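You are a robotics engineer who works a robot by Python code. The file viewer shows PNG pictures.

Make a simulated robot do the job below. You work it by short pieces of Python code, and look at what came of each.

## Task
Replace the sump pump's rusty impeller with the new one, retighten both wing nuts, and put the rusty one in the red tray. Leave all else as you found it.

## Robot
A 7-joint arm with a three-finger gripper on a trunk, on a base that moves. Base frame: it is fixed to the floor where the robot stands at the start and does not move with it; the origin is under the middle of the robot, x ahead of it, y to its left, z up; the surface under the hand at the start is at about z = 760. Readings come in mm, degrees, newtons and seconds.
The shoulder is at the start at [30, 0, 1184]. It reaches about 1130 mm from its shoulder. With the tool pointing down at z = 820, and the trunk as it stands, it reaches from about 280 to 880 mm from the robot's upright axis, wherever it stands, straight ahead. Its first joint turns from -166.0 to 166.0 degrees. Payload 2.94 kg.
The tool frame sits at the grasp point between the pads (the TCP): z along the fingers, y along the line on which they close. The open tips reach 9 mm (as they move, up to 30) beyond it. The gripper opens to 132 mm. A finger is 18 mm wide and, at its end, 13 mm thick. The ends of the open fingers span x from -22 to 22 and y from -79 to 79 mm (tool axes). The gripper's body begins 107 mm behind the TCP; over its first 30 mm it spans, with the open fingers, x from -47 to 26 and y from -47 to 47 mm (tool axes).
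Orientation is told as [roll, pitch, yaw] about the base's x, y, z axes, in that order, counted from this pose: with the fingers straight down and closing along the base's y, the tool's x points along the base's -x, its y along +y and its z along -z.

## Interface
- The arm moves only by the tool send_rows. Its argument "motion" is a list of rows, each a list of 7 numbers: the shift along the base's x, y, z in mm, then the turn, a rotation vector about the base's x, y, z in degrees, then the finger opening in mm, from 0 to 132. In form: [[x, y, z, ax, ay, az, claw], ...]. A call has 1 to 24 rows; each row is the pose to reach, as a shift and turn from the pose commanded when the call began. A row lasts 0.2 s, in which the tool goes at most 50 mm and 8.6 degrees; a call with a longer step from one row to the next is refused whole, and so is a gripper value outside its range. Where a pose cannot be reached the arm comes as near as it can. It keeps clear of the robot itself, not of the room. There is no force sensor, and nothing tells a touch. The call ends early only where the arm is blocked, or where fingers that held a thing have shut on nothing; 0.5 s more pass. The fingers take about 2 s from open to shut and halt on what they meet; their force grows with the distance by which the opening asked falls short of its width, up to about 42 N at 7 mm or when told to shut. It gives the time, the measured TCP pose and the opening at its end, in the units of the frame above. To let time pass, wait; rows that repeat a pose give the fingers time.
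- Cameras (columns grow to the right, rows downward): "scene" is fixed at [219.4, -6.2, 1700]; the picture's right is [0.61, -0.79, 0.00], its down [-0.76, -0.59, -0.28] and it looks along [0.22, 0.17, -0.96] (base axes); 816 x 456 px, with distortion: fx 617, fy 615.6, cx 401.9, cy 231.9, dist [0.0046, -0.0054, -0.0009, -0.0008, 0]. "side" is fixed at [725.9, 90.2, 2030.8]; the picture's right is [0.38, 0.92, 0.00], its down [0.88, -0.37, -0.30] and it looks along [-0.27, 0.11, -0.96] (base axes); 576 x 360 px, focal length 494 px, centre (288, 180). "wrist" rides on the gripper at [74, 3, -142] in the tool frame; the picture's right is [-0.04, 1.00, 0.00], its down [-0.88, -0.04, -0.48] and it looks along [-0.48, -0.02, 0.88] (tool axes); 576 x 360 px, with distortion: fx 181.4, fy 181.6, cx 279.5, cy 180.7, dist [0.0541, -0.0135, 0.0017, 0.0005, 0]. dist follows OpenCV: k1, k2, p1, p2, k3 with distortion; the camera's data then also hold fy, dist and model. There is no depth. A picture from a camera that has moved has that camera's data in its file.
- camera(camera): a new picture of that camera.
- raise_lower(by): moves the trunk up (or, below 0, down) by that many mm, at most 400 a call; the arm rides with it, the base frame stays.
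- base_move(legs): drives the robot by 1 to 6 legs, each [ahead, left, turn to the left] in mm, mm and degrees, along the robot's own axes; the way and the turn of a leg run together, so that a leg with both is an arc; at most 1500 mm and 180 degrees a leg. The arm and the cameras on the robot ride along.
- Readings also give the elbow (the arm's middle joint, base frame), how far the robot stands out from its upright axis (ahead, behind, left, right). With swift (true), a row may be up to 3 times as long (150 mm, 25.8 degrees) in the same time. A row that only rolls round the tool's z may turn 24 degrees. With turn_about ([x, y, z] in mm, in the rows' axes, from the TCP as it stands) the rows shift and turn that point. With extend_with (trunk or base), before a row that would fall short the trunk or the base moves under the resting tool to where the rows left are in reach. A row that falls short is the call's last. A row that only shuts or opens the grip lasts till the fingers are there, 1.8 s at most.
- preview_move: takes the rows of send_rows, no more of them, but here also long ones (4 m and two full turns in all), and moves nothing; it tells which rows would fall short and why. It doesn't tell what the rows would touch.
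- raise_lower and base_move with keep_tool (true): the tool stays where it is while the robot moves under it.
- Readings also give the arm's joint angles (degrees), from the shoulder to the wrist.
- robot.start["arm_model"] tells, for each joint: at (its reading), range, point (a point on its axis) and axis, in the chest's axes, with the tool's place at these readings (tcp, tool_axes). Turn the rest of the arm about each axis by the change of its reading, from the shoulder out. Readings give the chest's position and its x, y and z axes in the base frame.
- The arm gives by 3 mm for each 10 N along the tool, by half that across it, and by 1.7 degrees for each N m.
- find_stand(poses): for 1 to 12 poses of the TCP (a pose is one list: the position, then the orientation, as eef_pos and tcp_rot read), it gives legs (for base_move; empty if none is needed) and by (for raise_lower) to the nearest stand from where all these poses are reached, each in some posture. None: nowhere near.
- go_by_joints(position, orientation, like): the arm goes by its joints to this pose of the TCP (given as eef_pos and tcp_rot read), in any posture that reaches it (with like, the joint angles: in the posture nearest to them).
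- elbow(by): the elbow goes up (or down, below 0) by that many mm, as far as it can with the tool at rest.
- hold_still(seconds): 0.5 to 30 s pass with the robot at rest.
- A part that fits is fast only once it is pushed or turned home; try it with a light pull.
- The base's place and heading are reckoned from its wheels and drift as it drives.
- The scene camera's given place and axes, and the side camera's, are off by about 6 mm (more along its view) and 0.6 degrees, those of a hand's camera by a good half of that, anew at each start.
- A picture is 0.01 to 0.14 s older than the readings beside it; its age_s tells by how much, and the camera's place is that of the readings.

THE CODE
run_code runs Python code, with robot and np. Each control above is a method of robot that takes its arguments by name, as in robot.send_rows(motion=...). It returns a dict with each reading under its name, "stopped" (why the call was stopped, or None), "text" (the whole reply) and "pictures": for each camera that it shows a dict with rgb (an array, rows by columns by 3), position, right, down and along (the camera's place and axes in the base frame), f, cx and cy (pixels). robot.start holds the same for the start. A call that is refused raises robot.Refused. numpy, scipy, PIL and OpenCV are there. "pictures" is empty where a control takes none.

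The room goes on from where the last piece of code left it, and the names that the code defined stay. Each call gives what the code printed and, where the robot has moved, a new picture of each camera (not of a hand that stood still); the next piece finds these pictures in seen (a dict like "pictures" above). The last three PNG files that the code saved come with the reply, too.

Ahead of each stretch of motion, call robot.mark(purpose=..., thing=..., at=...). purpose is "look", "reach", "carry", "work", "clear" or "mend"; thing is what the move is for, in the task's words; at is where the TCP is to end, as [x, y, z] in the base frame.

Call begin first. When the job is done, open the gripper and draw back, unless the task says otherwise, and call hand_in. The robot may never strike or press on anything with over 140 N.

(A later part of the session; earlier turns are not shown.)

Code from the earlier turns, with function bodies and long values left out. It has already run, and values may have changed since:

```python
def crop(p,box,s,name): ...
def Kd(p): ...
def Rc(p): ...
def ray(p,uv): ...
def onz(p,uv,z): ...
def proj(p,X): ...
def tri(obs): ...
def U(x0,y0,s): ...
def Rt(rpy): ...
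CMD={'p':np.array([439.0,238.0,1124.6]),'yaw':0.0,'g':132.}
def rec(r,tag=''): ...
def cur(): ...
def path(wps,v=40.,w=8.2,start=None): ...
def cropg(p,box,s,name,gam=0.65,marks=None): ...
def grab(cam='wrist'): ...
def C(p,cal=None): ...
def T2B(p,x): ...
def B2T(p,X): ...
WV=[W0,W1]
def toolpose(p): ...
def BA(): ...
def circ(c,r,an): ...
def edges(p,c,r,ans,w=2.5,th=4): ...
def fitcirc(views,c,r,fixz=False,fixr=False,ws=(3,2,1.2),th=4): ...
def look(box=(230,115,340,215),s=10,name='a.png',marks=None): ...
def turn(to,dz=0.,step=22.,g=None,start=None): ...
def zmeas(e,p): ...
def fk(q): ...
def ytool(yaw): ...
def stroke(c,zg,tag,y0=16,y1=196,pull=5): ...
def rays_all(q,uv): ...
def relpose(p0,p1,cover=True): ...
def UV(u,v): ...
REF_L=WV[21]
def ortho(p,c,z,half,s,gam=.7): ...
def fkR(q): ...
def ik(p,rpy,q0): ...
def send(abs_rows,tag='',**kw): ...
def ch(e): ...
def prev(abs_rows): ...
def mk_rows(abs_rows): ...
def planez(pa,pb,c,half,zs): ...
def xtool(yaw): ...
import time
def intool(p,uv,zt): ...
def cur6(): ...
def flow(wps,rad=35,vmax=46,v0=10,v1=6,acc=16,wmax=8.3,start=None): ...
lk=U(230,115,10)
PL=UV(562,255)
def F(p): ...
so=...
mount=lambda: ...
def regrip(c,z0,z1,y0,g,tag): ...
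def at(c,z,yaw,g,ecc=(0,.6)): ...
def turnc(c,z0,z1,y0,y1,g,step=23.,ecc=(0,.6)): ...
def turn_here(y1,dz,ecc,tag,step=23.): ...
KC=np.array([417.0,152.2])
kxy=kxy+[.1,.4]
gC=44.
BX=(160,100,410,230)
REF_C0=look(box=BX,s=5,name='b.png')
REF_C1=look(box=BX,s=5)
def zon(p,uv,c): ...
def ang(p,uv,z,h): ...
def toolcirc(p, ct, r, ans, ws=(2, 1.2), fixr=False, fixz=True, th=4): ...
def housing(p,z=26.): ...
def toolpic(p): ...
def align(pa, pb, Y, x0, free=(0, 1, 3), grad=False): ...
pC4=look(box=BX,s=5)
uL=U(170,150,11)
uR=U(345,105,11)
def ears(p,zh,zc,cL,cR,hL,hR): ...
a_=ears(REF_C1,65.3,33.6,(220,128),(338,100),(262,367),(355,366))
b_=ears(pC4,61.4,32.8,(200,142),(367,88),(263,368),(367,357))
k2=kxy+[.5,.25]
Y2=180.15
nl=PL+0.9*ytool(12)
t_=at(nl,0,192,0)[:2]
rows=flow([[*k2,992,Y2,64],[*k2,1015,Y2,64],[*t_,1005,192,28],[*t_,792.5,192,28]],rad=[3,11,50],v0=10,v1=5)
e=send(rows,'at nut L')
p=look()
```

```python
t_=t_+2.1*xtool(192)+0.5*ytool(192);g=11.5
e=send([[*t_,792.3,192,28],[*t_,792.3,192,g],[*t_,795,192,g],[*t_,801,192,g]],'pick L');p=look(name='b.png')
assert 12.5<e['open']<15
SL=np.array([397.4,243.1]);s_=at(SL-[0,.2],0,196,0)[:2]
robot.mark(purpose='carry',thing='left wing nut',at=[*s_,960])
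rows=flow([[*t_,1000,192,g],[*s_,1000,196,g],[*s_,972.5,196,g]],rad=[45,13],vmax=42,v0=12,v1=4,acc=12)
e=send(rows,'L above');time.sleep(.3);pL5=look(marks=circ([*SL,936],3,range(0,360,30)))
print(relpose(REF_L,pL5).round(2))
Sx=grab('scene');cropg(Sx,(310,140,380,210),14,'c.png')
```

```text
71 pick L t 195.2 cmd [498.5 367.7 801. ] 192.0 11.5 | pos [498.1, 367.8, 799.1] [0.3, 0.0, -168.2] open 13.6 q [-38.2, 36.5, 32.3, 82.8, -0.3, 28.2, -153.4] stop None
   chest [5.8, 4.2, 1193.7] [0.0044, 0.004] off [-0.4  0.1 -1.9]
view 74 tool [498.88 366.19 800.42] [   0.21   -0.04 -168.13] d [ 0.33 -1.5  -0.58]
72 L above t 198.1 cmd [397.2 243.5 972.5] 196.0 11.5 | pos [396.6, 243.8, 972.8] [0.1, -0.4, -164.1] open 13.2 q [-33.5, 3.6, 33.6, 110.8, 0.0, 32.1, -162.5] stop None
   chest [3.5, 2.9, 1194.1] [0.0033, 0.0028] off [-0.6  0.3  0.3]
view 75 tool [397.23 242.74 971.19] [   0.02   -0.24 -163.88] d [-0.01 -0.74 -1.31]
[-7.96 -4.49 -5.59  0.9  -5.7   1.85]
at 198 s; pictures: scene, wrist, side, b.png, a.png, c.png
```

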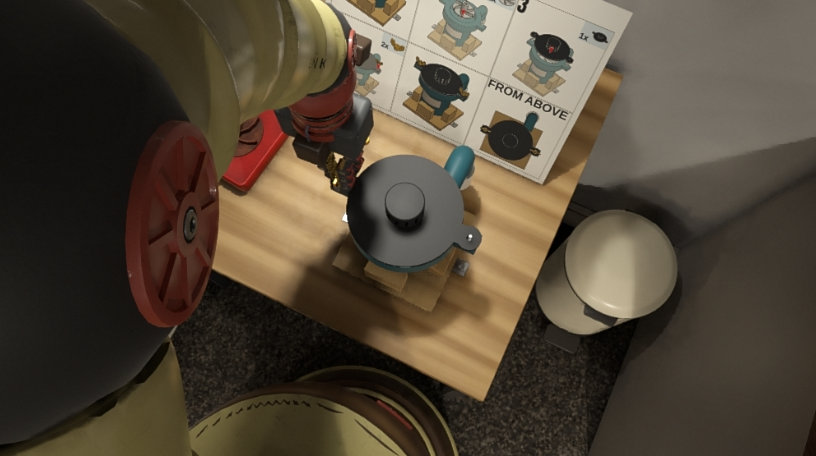

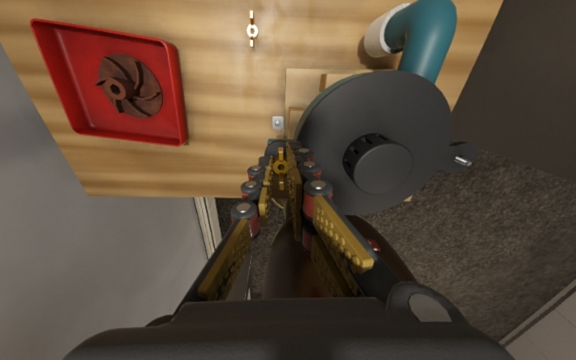

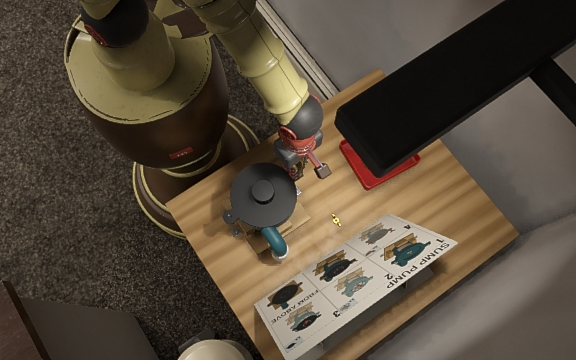

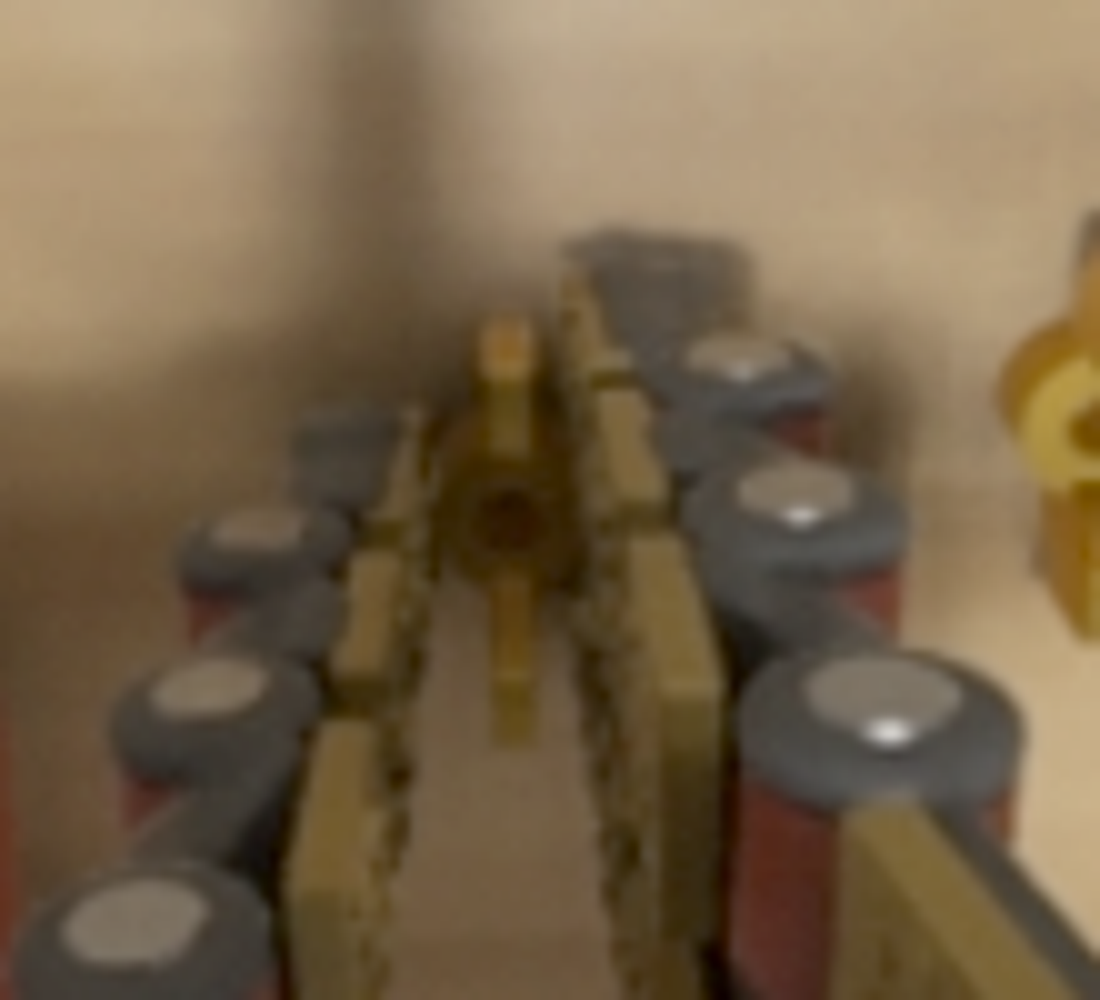

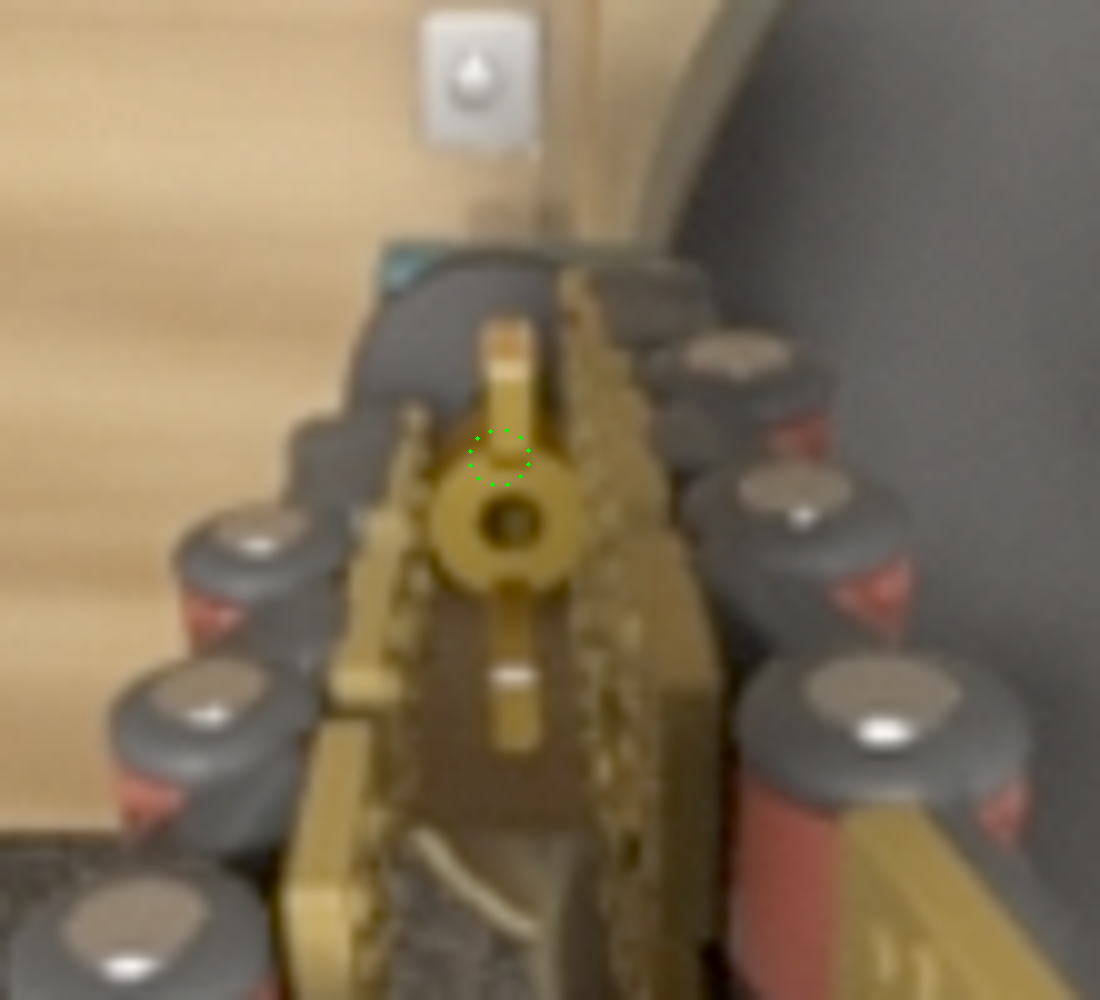

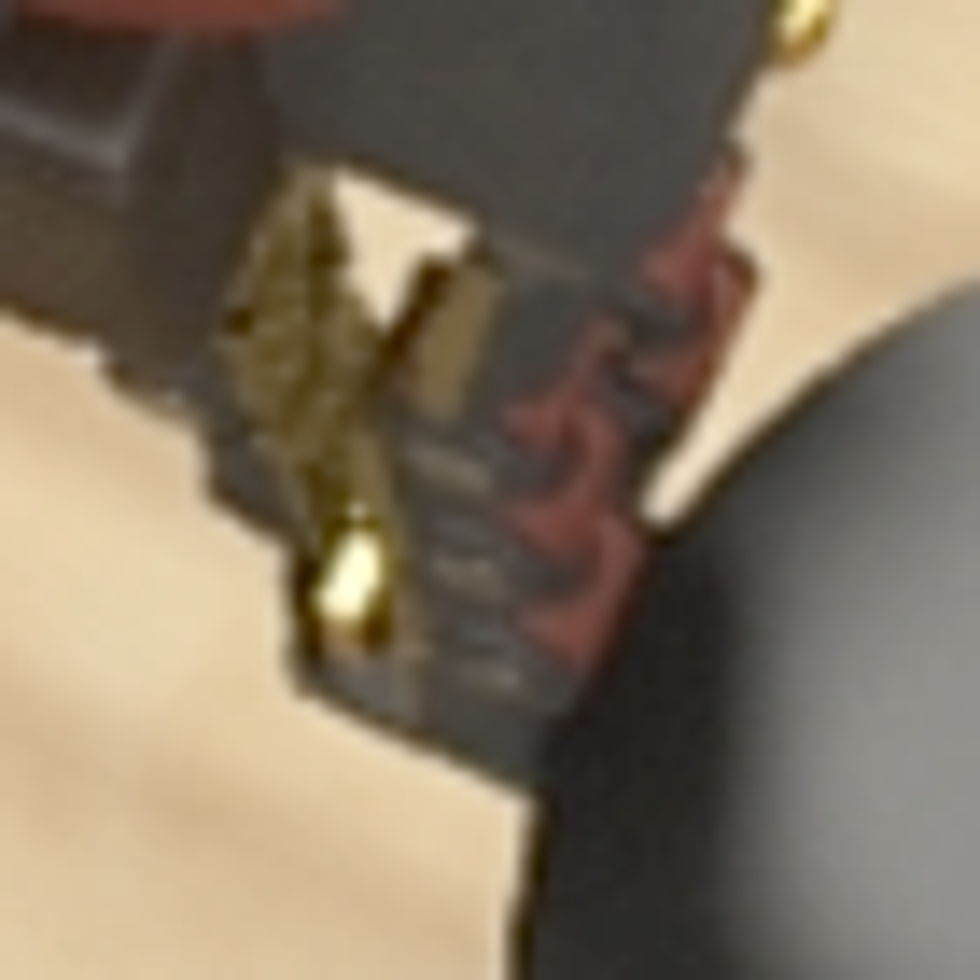

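```python
def subedge(p,u0,u1,v0,v1,axis):
    im=p['rgb'].astype(float);ch_=(im[...,0]-im[...,2])[v0:v1,u0:u1].mean(1-axis)
    g_=np.clip(-np.diff(ch_),0,None)**2;return (v0 if axis==0 else u0)+.5+(g_*np.arange(len(g_))).sum()/g_.sum()
def cornerL(p,v):
    v=int(round(lk(0,v)[1]));return subedge(p,264,272,v+2,v+4,1),subedge(p,270,274,v-4,v+4,0)
def zt(p): return (p['pos'][2]+toolpose(p)[0][2])/2
vs=[]
for i,v in ((3,280),(11,272),(13,277),(15,263),(17,265)):
    p_=WV[i];c_=intool(p_,cornerL(p_,v),zt(p_)-916);s2=intool(p_,lk(*so[i]),zt(p_)-936);vs.append(s2-c_);print(i,(s2-c_).round(2))
dv=np.mean(vs,0)
for p_,v,h,zh in ((REF_L,260,(508,505),23.8),(pL5,241,(510,521),20.3)):
    print('stud',(intool(p_,cornerL(p_,v),zt(p_)-916)+dv).round(2),'nut',intool(p_,lk(*h),zh).round(2))
    print(zt(p_),toolcirc(p_,[-6,93,zt(p_)-957],25.2,range(0,360,6),fixr=True,fixz=False,th=2)[0])
```

```text
3 [-16.67  12.43 -20.  ]
11 [-16.76  12.53 -20.  ]
13 [-16.74  12.48 -20.  ]
15 [-16.97  12.58 -20.  ]
17 [-16.81  12.52 -20.  ]
stud [-0.7   0.33 32.8 ] nut [ 0.31  0.52 23.8 ]
circle [  6.79  93.6  -13.56] 25.2 n [57] mad 0.19
968.7971196487902 [-6.79 93.6  13.56]
stud [ 0.14  0.18 35.99] nut [ 0.25  0.68 20.3 ]
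circle [  5.52  92.85 -16.37] 25.2 n [59] mad 0.22
971.99285212029 [-5.52 92.85 16.37]
at 198 s; pictures: none, as the robot has not moved
```

```python
s_=CMD['p'][:2]+0.2*xtool(196)-0.4*ytool(196)
robot.mark(purpose='work',thing='left wing nut',at=[*s_,956])
e=send([[*s_,z,196,g] for z in (970.5,968.5,966.5,964.5,963)],'L enter');time.sleep(.3);p=look(name='b.png')
def knobz(p,c=(-6,93)): return toolcirc(p,[*c,zt(p)-955.5],25.2,range(0,360,6),fixr=True,fixz=False,th=2)[0]
print(knobz(p))
```

```text
73 L enter t 199.4 cmd [397.3 243.9 963. ] 196.0 11.5 | pos [398.3, 245.6, 962.7] [0.1, -0.4, -164.1] open 13.2 q [-33.5, 4.5, 34.2, 110.3, 0.0, 31.0, -162.5] stop None
   chest [3.4, 2.8, 1194.0] [0.0033, 0.0028] off [ 1.   1.7 -0.3]
view 76 tool [398.19 243.82 961.21] [   0.1    -0.33 -164.15] d [ 0.87 -0.09 -1.79]
circle [ 6.3  92.62 -6.57] 25.2 n [53] mad 0.15
[-6.3  92.62  6.57]
at 199 s; pictures: scene, wrist, side, b.png
```

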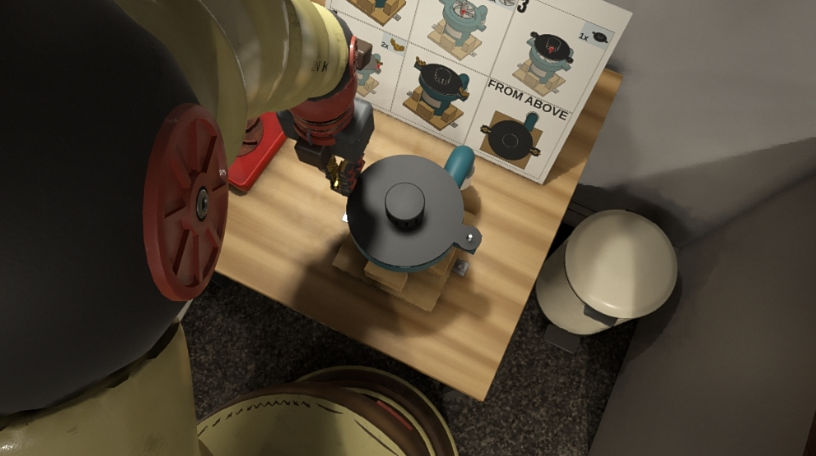

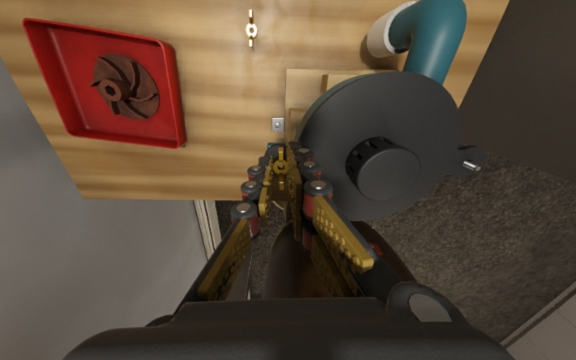

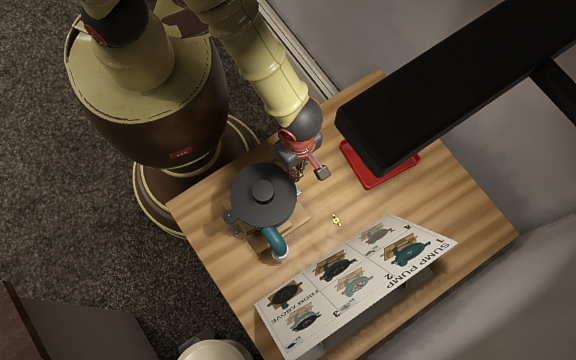

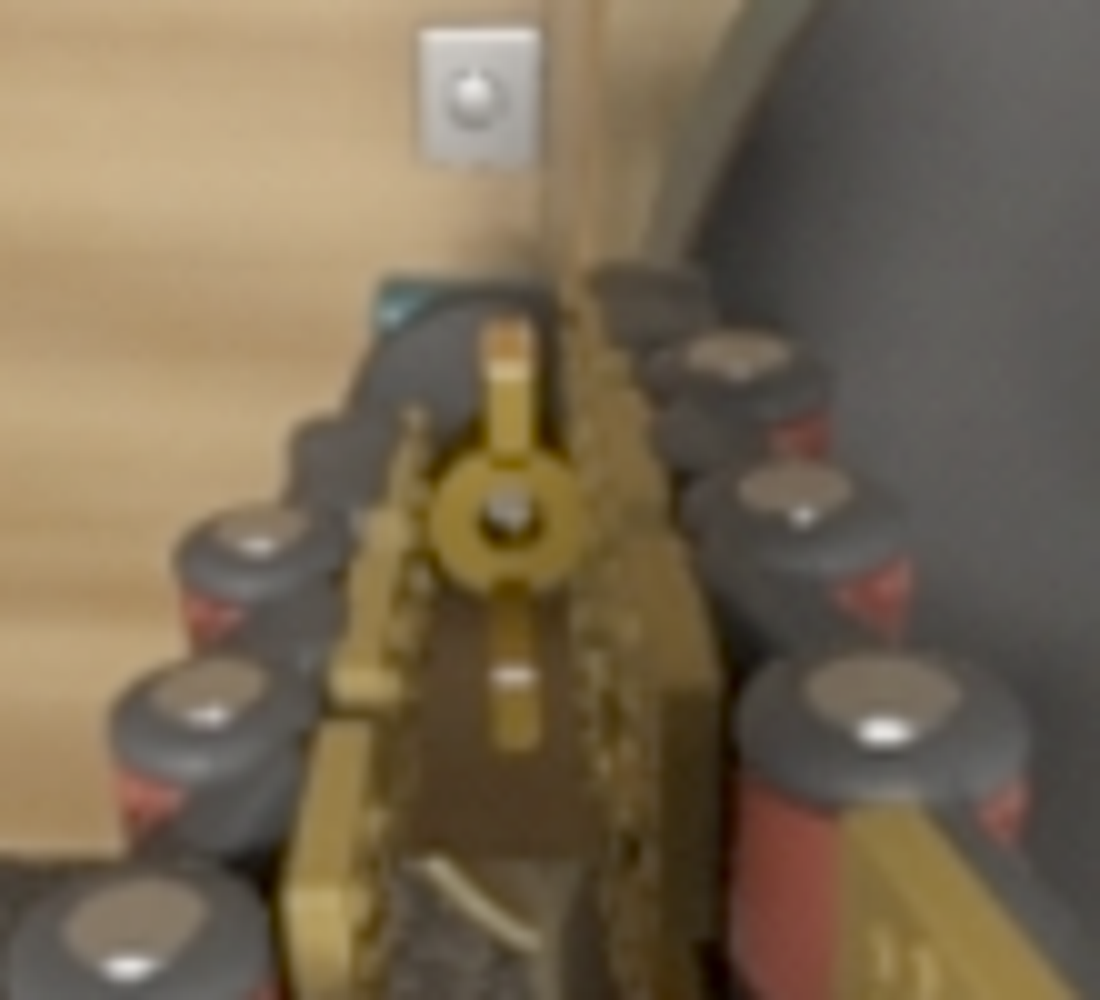

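```python
ec=(.2,.65);CLc=s_+ec[0]*xtool(196)+ec[1]*ytool(196)-[.2,.1]
rows=[at(CLc,960.5,196,g,ec),at(CLc,958.8,196,g,ec)]+turnc(CLc,958.8,958.0,196,-134,g,22,ec)
e=send(rows,'screw L1');p=look();print(CLc)
def knobz(p):
    t,R=toolpose(p);c=(np.r_[KC,955.5]-t)@R
    return toolcirc(p,c,25.2,range(0,360,6),fixr=True,fixz=False,th=2)[0]
print(knobz(p))
```

```text
74 screw L1 t 203.4 cmd [396.9 243.6 958. ] -134.0 11.5 | pos [396.5, 243.6, 959.2] [-0.1, -0.3, -134.3] open 13.6 q [-33.5, 4.1, 35.5, 109.7, 0.1, 30.7, 167.7] stop None
   chest [3.3, 2.6, 1194.1] [0.0032, 0.0026] off [-0.4  0.   1.2]
view 77 tool [396.37 243.56 957.73] [  -0.17   -0.26 -134.34] d [-0.51  0.01 -0.27]
[397.48841402 243.24693952]
circle [51.46 77.73 -3.35] 25.2 n [47] mad 0.24
[-51.46  77.73   3.35]
at 203 s; pictures: scene, wrist, side, a.png
```

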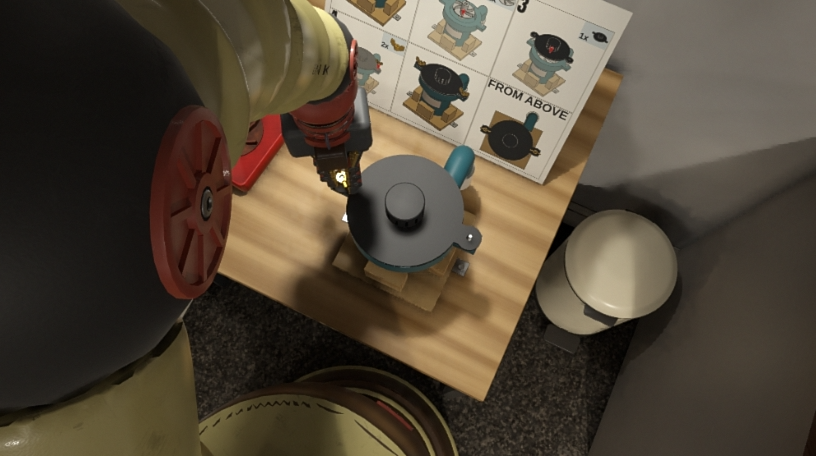

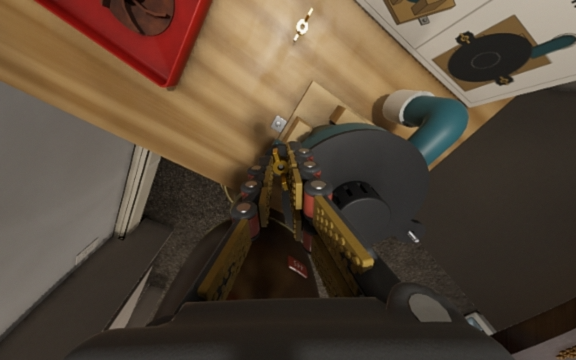

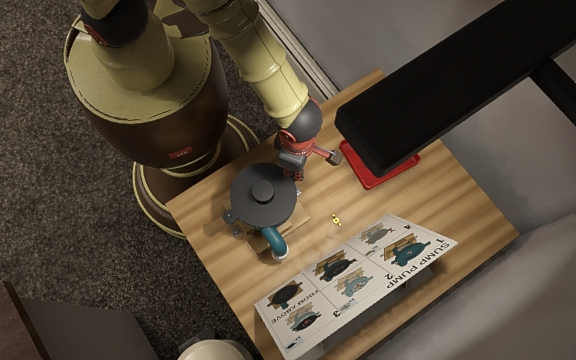

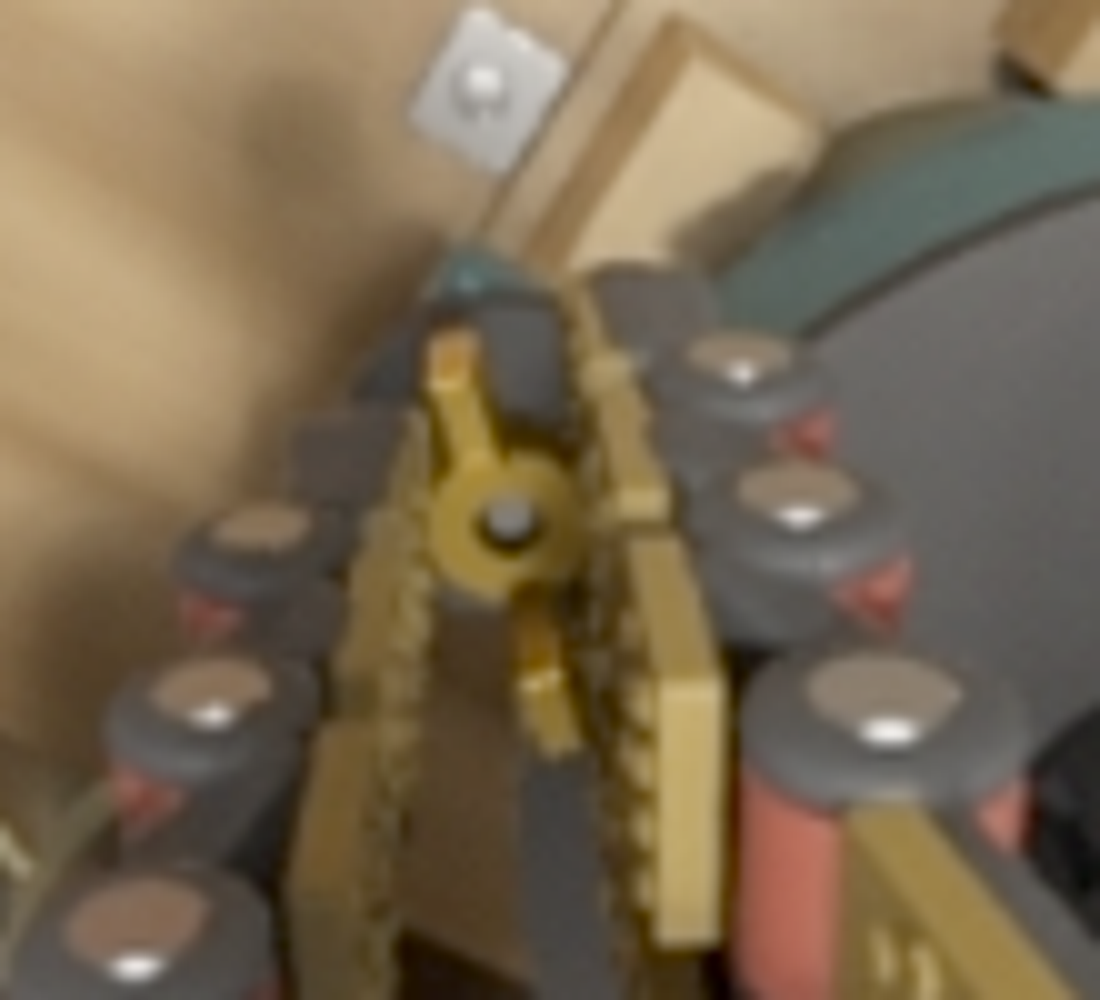

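```python
for k,z in ((2,959.2),(3,958.2)):
    e,p=regrip(CLc,CMD['p'][2],z,200,8,'regrip L%d'%k);z0=knobz(p)[2]
    assert 11<e['open']<16
    e=send(turnc(CLc,z,z-1.0,200,-134,8,23),'screw L%d'%k);p=look();print('sank',z0-knobz(p)[2])
    if e['open']>15 or abs(e['rot'][2]+134)>.8: break
```

```text
75 regrip L2 t 209.4 cmd [397.3 243.8 959.2] 200.0 8.0 | pos [398.0, 244.9, 958.3] [0.1, -0.1, -159.8] open 13.0 q [-33.6, 5.0, 34.1, 110.8, -0.1, 29.9, -166.4] stop None
   chest [3.3, 2.6, 1194.1] [0.0032, 0.0026] off [ 0.7  1.1 -0.9]
view 78 tool [396.69 243.66 959.31] [  -0.08   -0.01 -159.88] d [-0.6  -0.15  0.11]
circle [12.29 92.11 -1.76] 25.2 n [56] mad 0.18
76 screw L2 t 213.0 cmd [397.1 243.7 958.2] -134.0 8.0 | pos [398.0, 243.9, 955.7] [-0.3, 0.0, -134.4] open 13.0 q [-33.4, 4.5, 35.1, 110.1, 0.4, 30.1, 167.3] stop None
   chest [3.2, 2.6, 1194.0] [0.0031, 0.0026] off [ 0.9  0.2 -2.5]
view 79 tool [396.94 243.02 956.95] [  -0.25   -0.05 -134.27] d [-0.12 -0.65 -1.25]
circle [51.98 77.8  -2.02] 25.2 n [50] mad 0.2
sank -0.26
77 regrip L3 t 219.3 cmd [397.3 243.8 958.2] 200.0 8.0 | pos [396.6, 242.9, 957.3] [0.3, -0.2, -159.9] open 13.6 q [-33.7, 4.1, 35.8, 109.7, -0.4, 30.4, -166.0] stop None
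   chest [3.7, 2.7, 1192.6] [0.0029, 0.0022] off [-0.7 -0.9 -0.9]
view 80 tool [396.62 242.6  957.65] [   0.26   -0.07 -159.94] d [-0.67 -1.21 -0.55]
circle [12.95 93.   -3.6 ] 25.2 n [58] mad 0.13
78 screw L3 t 223.1 cmd [397.1 243.7 957.2] -134.0 8.0 | pos [396.3, 242.7, 956.5] [0.0, -0.3, -134.3] open 13.6 q [-33.5, 3.9, 36.5, 109.1, 0.0, 30.6, 167.9] stop None
   chest [3.6, 2.9, 1192.6] [0.0029, 0.0023] off [-0.8 -1.  -0.7]
view 81 tool [396.08 241.85 955.93] [  -0.08   -0.34 -134.34] d [-0.97 -1.81 -1.27]
circle [51.14 77.55 -1.25] 25.2 n [51] mad 0.21
sank 2.35
at 223 s; pictures: scene, wrist, side, b.png, a.png
```

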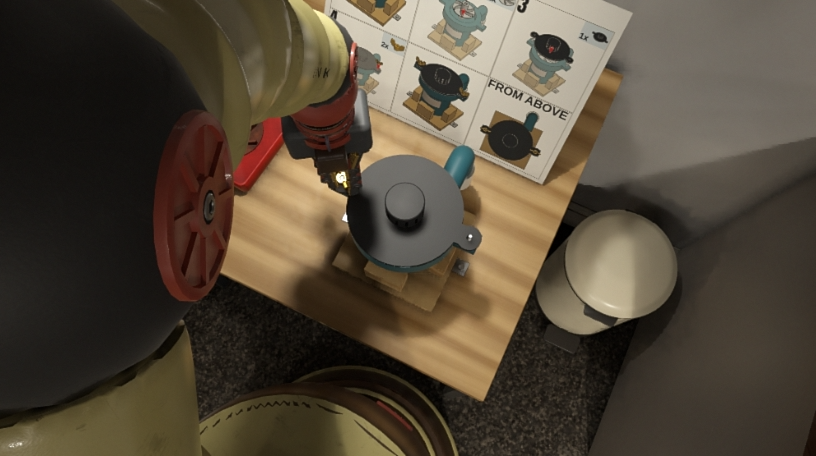

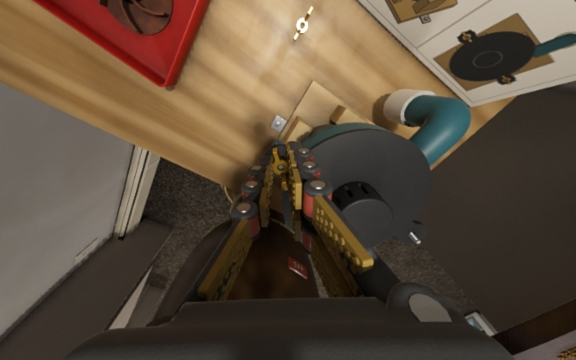

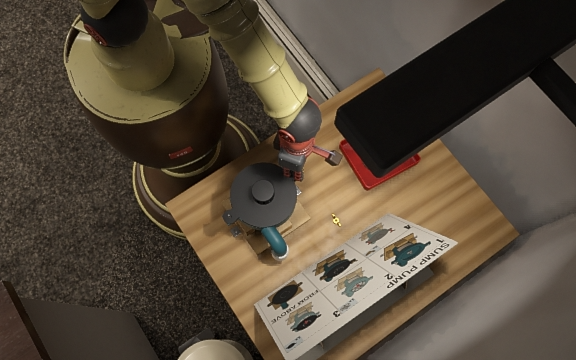

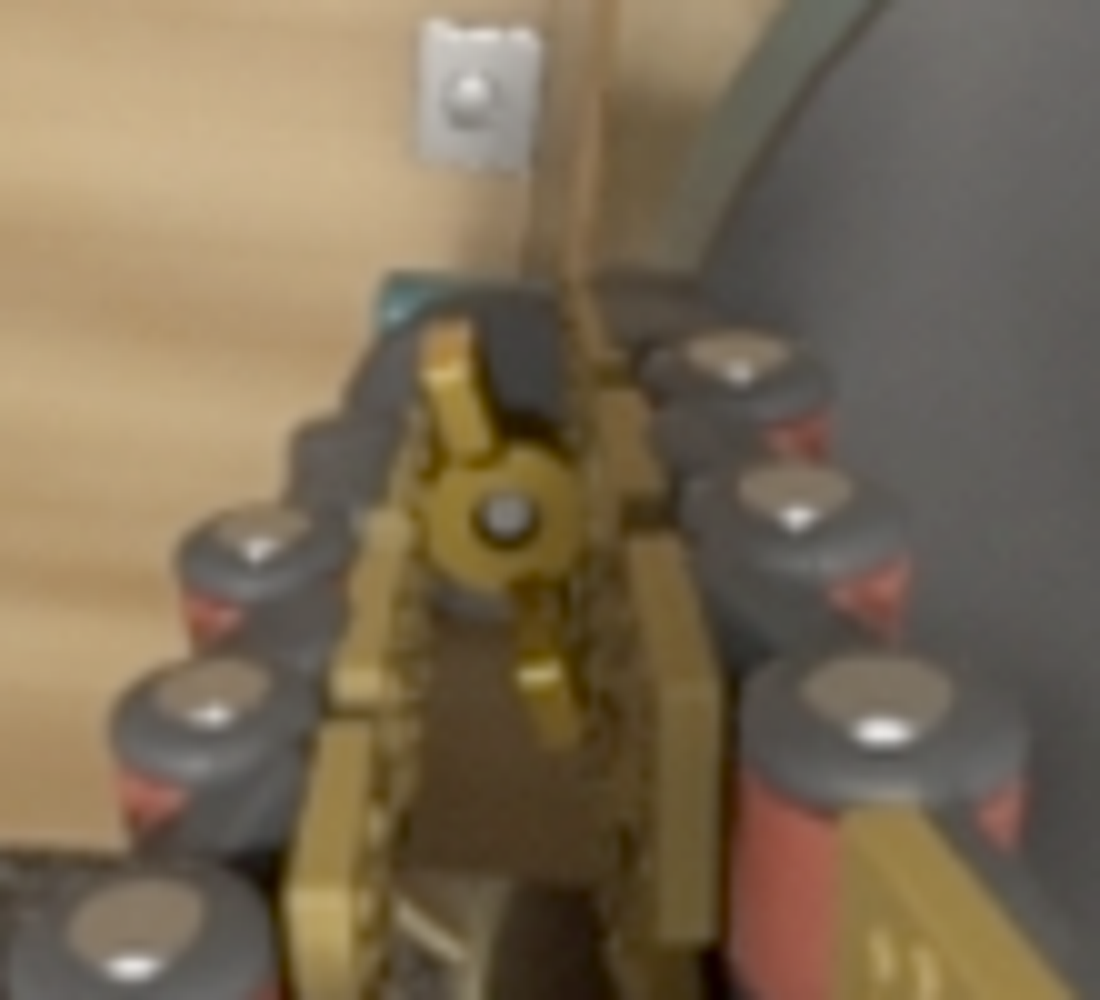

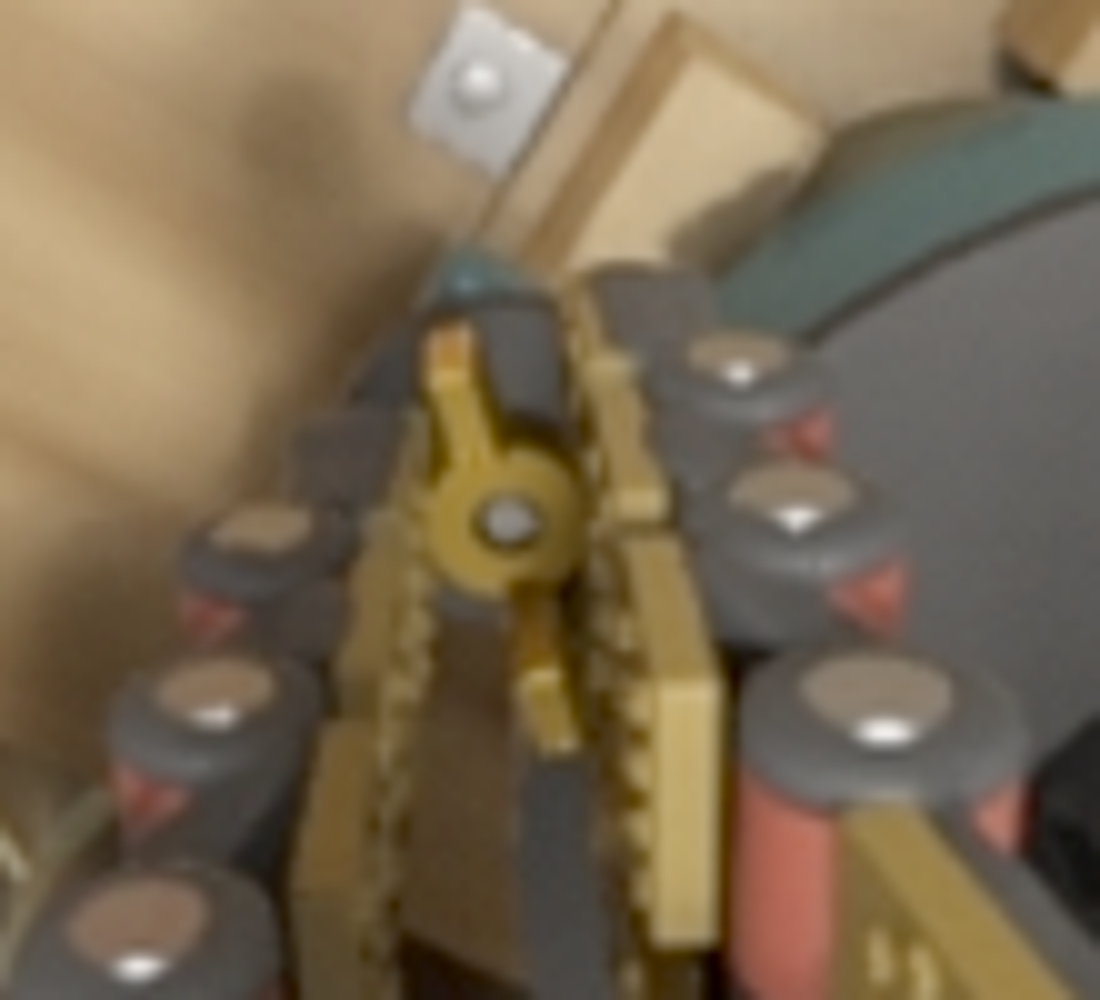

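```python
def lag(e): return (e['rot'][2]-CMD['yaw']+180)%360-180
def snug(c,yend,tag,step=20):
    while CMD['yaw']>yend+.1:
        y=max(yend,CMD['yaw']-step);z=CMD['p'][2]-(CMD['yaw']-y)/360
        e=send([at(c,z,(y+CMD['yaw'])/2,CMD['g']),at(c,z,y,CMD['g'])],tag)
        if e['open']>14.8 or lag(e)>1.0: return True
    return False
CLc=CLc+[.3,.3]
e,p=regrip(CLc,CMD['p'][2],958.0,200,7,'regrip L4');assert 11<e['open']<16
e=send(turnc(CLc,958.0,957.3,200,-54,7,23),'screw L4');look(name='b.png')
hit=e['open']>14.8 or lag(e)>1.0 or snug(CLc,-134,'snug L')
print('hit',hit);p=look()
```

```text
79 regrip L4 t 229.6 cmd [397.6 244.1 958. ] 200.0 7.0 | pos [397.4, 243.9, 957.0] [0.2, -0.2, -159.8] open 13.2 q [-33.7, 3.6, 36.9, 108.9, -0.3, 30.7, -166.2] stop None
   chest [4.0, 3.0, 1192.5] [0.0032, 0.0024] off [-0.2 -0.2 -1. ]
view 82 tool [397.23 243.24 955.74] [   0.26   -0.21 -159.83] d [-0.36 -0.87 -2.26]
80 screw L4 t 232.8 cmd [397.3 243.2 957.3] -54.0 7.0 | pos [396.3, 243.9, 956.0] [-0.2, -0.1, -54.2] open 13.2 q [-33.5, 3.3, 37.2, 108.8, -0.2, 30.6, 88.0] stop None
   chest [4.6, 2.4, 1193.5] [0.0035, 0.0026] off [-1.   0.7 -1.3]
view 83 tool [396.54 241.21 955.95] [ -0.26  -0.12 -54.3 ] d [-0.77 -1.99 -1.35]
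81 snug L t 233.5 cmd [397.2 243.4 957.2] -74.0 7.0 | pos [396.1, 244.1, 955.9] [0.0, -0.1, -73.9] open 13.2 q [-33.6, 3.3, 37.3, 108.8, -0.2, 30.6, 107.8] stop None
   chest [4.6, 2.4, 1193.5] [0.0035, 0.0026] off [-1.1  0.7 -1.3]
82 snug L t 234.2 cmd [397.2 243.6 957.2] -94.0 7.0 | pos [396.1, 244.4, 955.9] [-0.3, -0.4, -94.1] open 13.2 q [-33.5, 3.5, 37.2, 108.5, 0.0, 30.9, 127.8] stop None
   chest [3.5, 2.4, 1194.5] [0.0028, 0.0022] off [-1.1  0.8 -1.3]
83 snug L t 234.9 cmd [397.2 243.8 957.1] -114.0 7.0 | pos [396.9, 244.8, 954.9] [-0.3, -0.2, -114.3] open 13.2 q [-33.5, 3.5, 37.3, 108.5, 0.2, 30.8, 147.6] stop None
   chest [3.5, 2.3, 1194.5] [0.0028, 0.0022] off [-0.3  1.  -2.2]
84 snug L t 235.8 cmd [397.4 244.  957.1] -134.0 7.0 | pos [397.0, 245.1, 954.9] [-0.2, -0.2, -134.2] open 13.2 q [-33.4, 3.4, 37.3, 108.6, 0.4, 30.7, 167.3] stop None
   chest [4.2, 3.0, 1191.6] [0.0033, 0.0025] off [-0.4  1.1 -2.2]
hit False
view 84 tool [395.8  242.52 955.85] [  -0.32   -0.2  -134.23] d [-1.56 -1.44 -1.22]
at 236 s; pictures: scene, wrist, side, b.png, a.png
```

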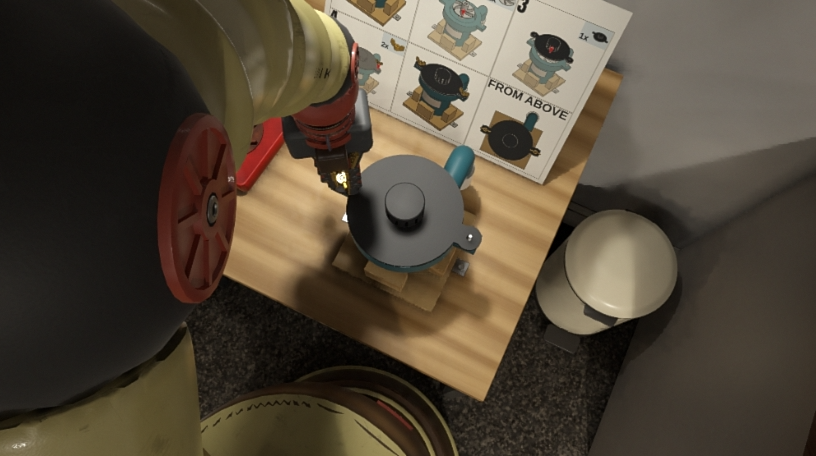

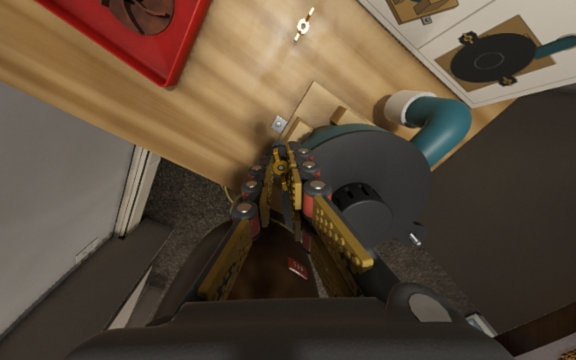

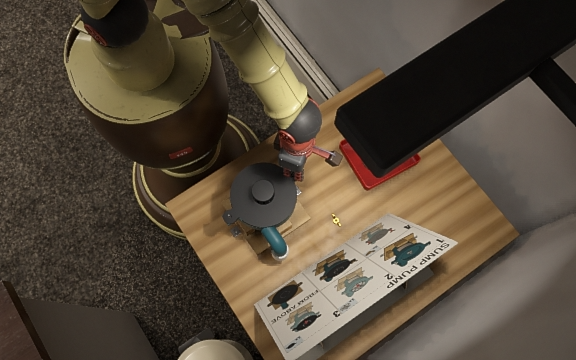

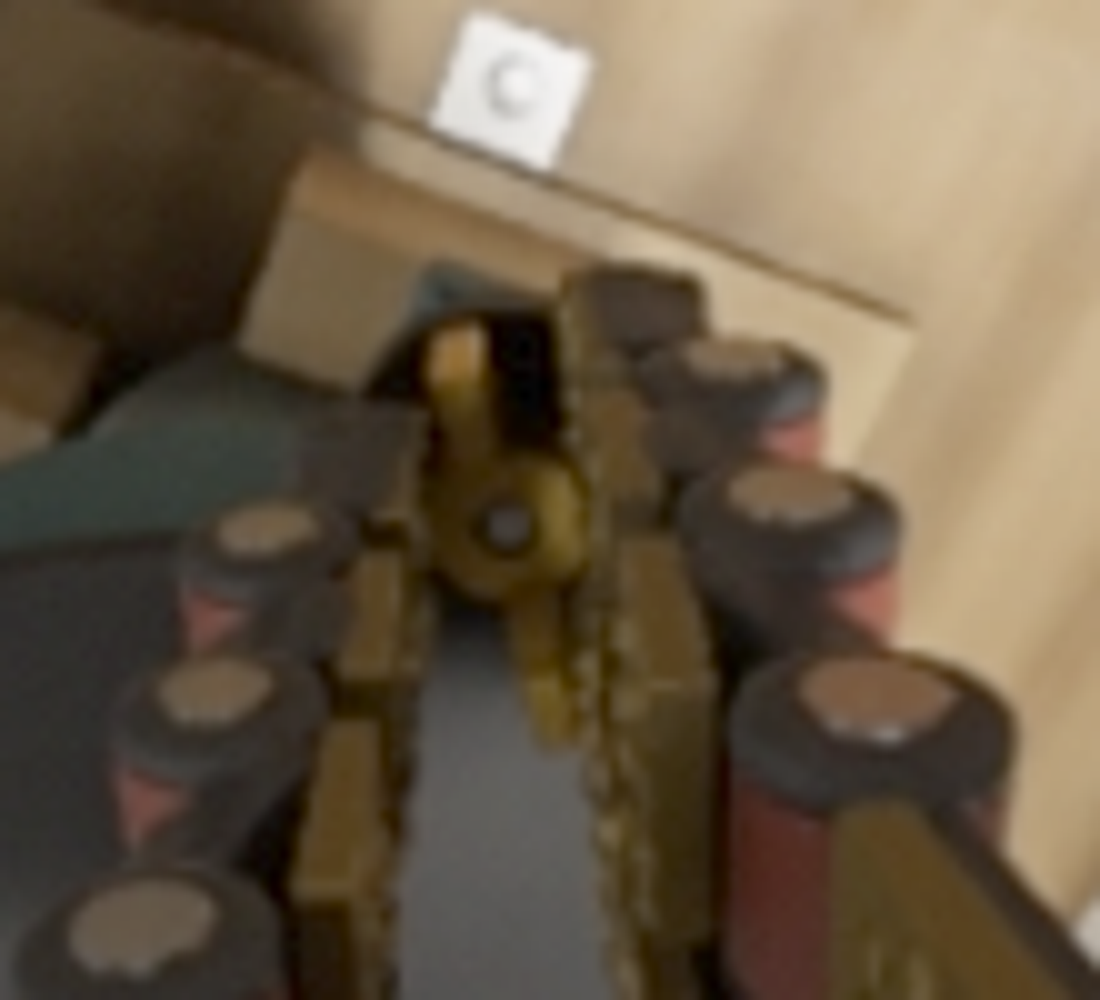

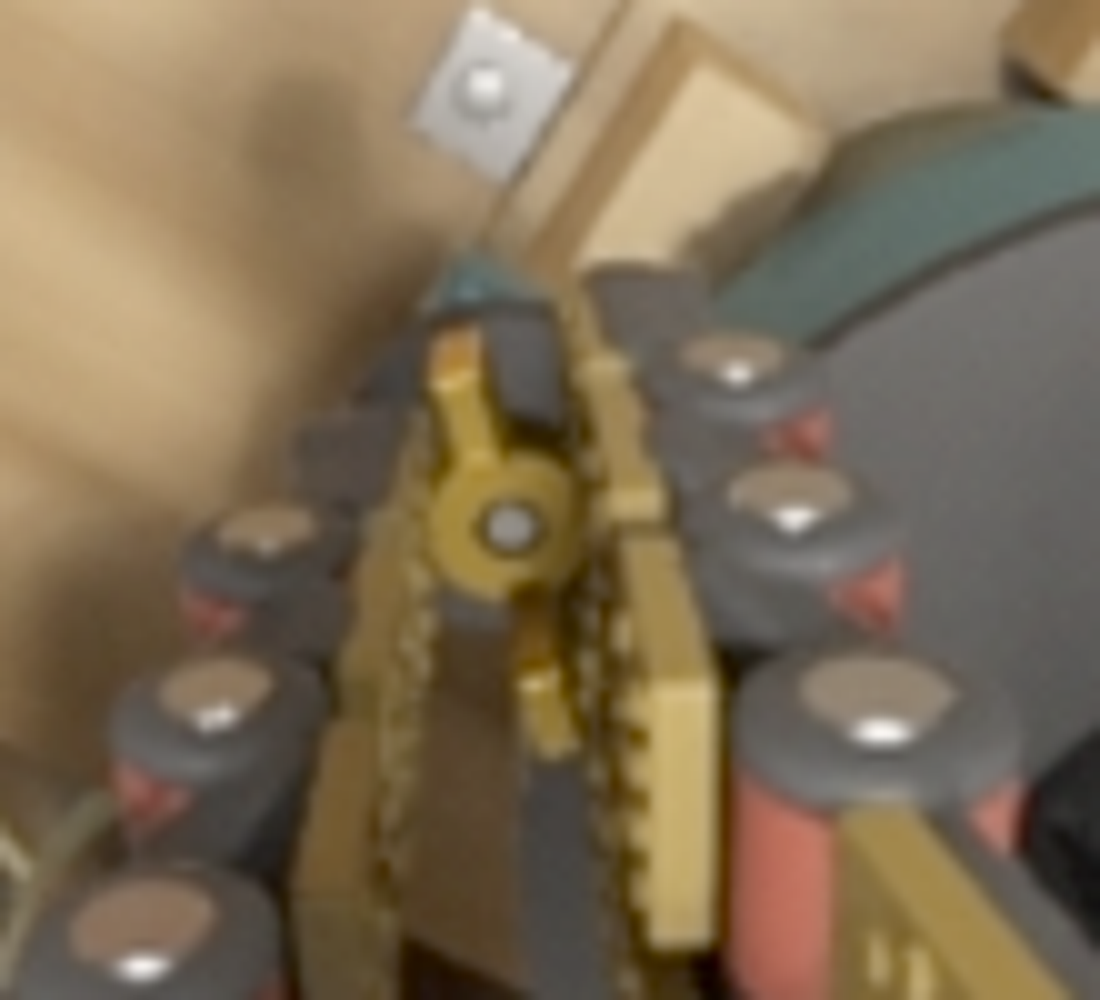

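```python
e,p=regrip(CLc,CMD['p'][2],957.8,48,0,'regrip L5');assert 11<e['open']<16
hit=snug(CLc,-134,'snug L')
print('hit',hit);time.sleep(.3);p=look()
```

```text
85 regrip L5 t 240.1 cmd [398.2 243.1 957.8] 48.0 0.0 | pos [398.9, 243.6, 957.3] [0.0, 0.2, 48.1] open 13.2 q [-33.4, 3.3, 37.1, 108.6, -0.1, 30.9, -14.6] stop None
   chest [4.2, 3.2, 1191.6] [0.0034, 0.0027] off [ 0.7  0.5 -0.5]
view 85 tool [398.75 242.42 957.7 ] [-0.09  0.29 48.11] d [ 0.52 -0.73 -0.1 ]
86 snug L t 240.9 cmd [398.1 243.  957.7] 28.0 0.0 | pos [398.7, 243.2, 957.2] [-0.1, 0.0, 27.8] open 13.2 q [-33.4, 3.2, 37.2, 108.7, -0.1, 30.7, 5.7] stop None
   chest [4.1, 3.0, 1191.7] [0.0033, 0.0025] off [ 0.6  0.2 -0.5]
87 snug L t 241.6 cmd [397.9 243.  957.7] 8.0 0.0 | pos [399.0, 242.7, 957.1] [-0.1, -0.1, 7.9] open 13.2 q [-33.4, 3.3, 37.3, 108.6, -0.2, 30.8, 25.6] stop None
   chest [3.7, 2.7, 1191.7] [0.003, 0.0022] off [ 1.1 -0.3 -0.6]
88 snug L t 242.3 cmd [397.7 243.  957.6] -12.0 0.0 | pos [398.7, 242.6, 957.1] [-0.4, -0.1, -11.6] open 13.2 q [-33.7, 3.2, 37.3, 108.6, -0.6, 30.9, 45.8] stop None
   chest [4.1, 1.9, 1193.0] [0.0033, 0.0019] off [ 1.  -0.4 -0.5]
89 snug L t 243.0 cmd [397.5 243.  957.6] -32.0 0.0 | pos [397.8, 242.3, 956.6] [-0.4, -0.1, -31.4] open 13.2 q [-33.6, 3.2, 37.3, 108.6, -0.4, 30.9, 65.4] stop None
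   chest [4.0, 2.1, 1193.0] [0.0033, 0.002] off [ 0.3 -0.7 -1. ]
90 snug L t 243.7 cmd [397.3 243.2 957.5] -52.0 0.0 | pos [397.6, 242.7, 956.5] [-0.4, -0.4, -50.4] open 13.6 q [-33.7, 3.3, 37.3, 108.5, -0.8, 31.1, 84.9] stop None
   chest [4.0, 3.3, 1193.6] [0.0032, 0.0023] off [ 0.3 -0.5 -1. ]
hit True
view 86 tool [398.04 242.23 956.39] [ -0.41  -0.3  -50.54] d [ 0.73 -0.95 -1.13]
at 244 s; pictures: scene, wrist, side, b.png, a.png
```

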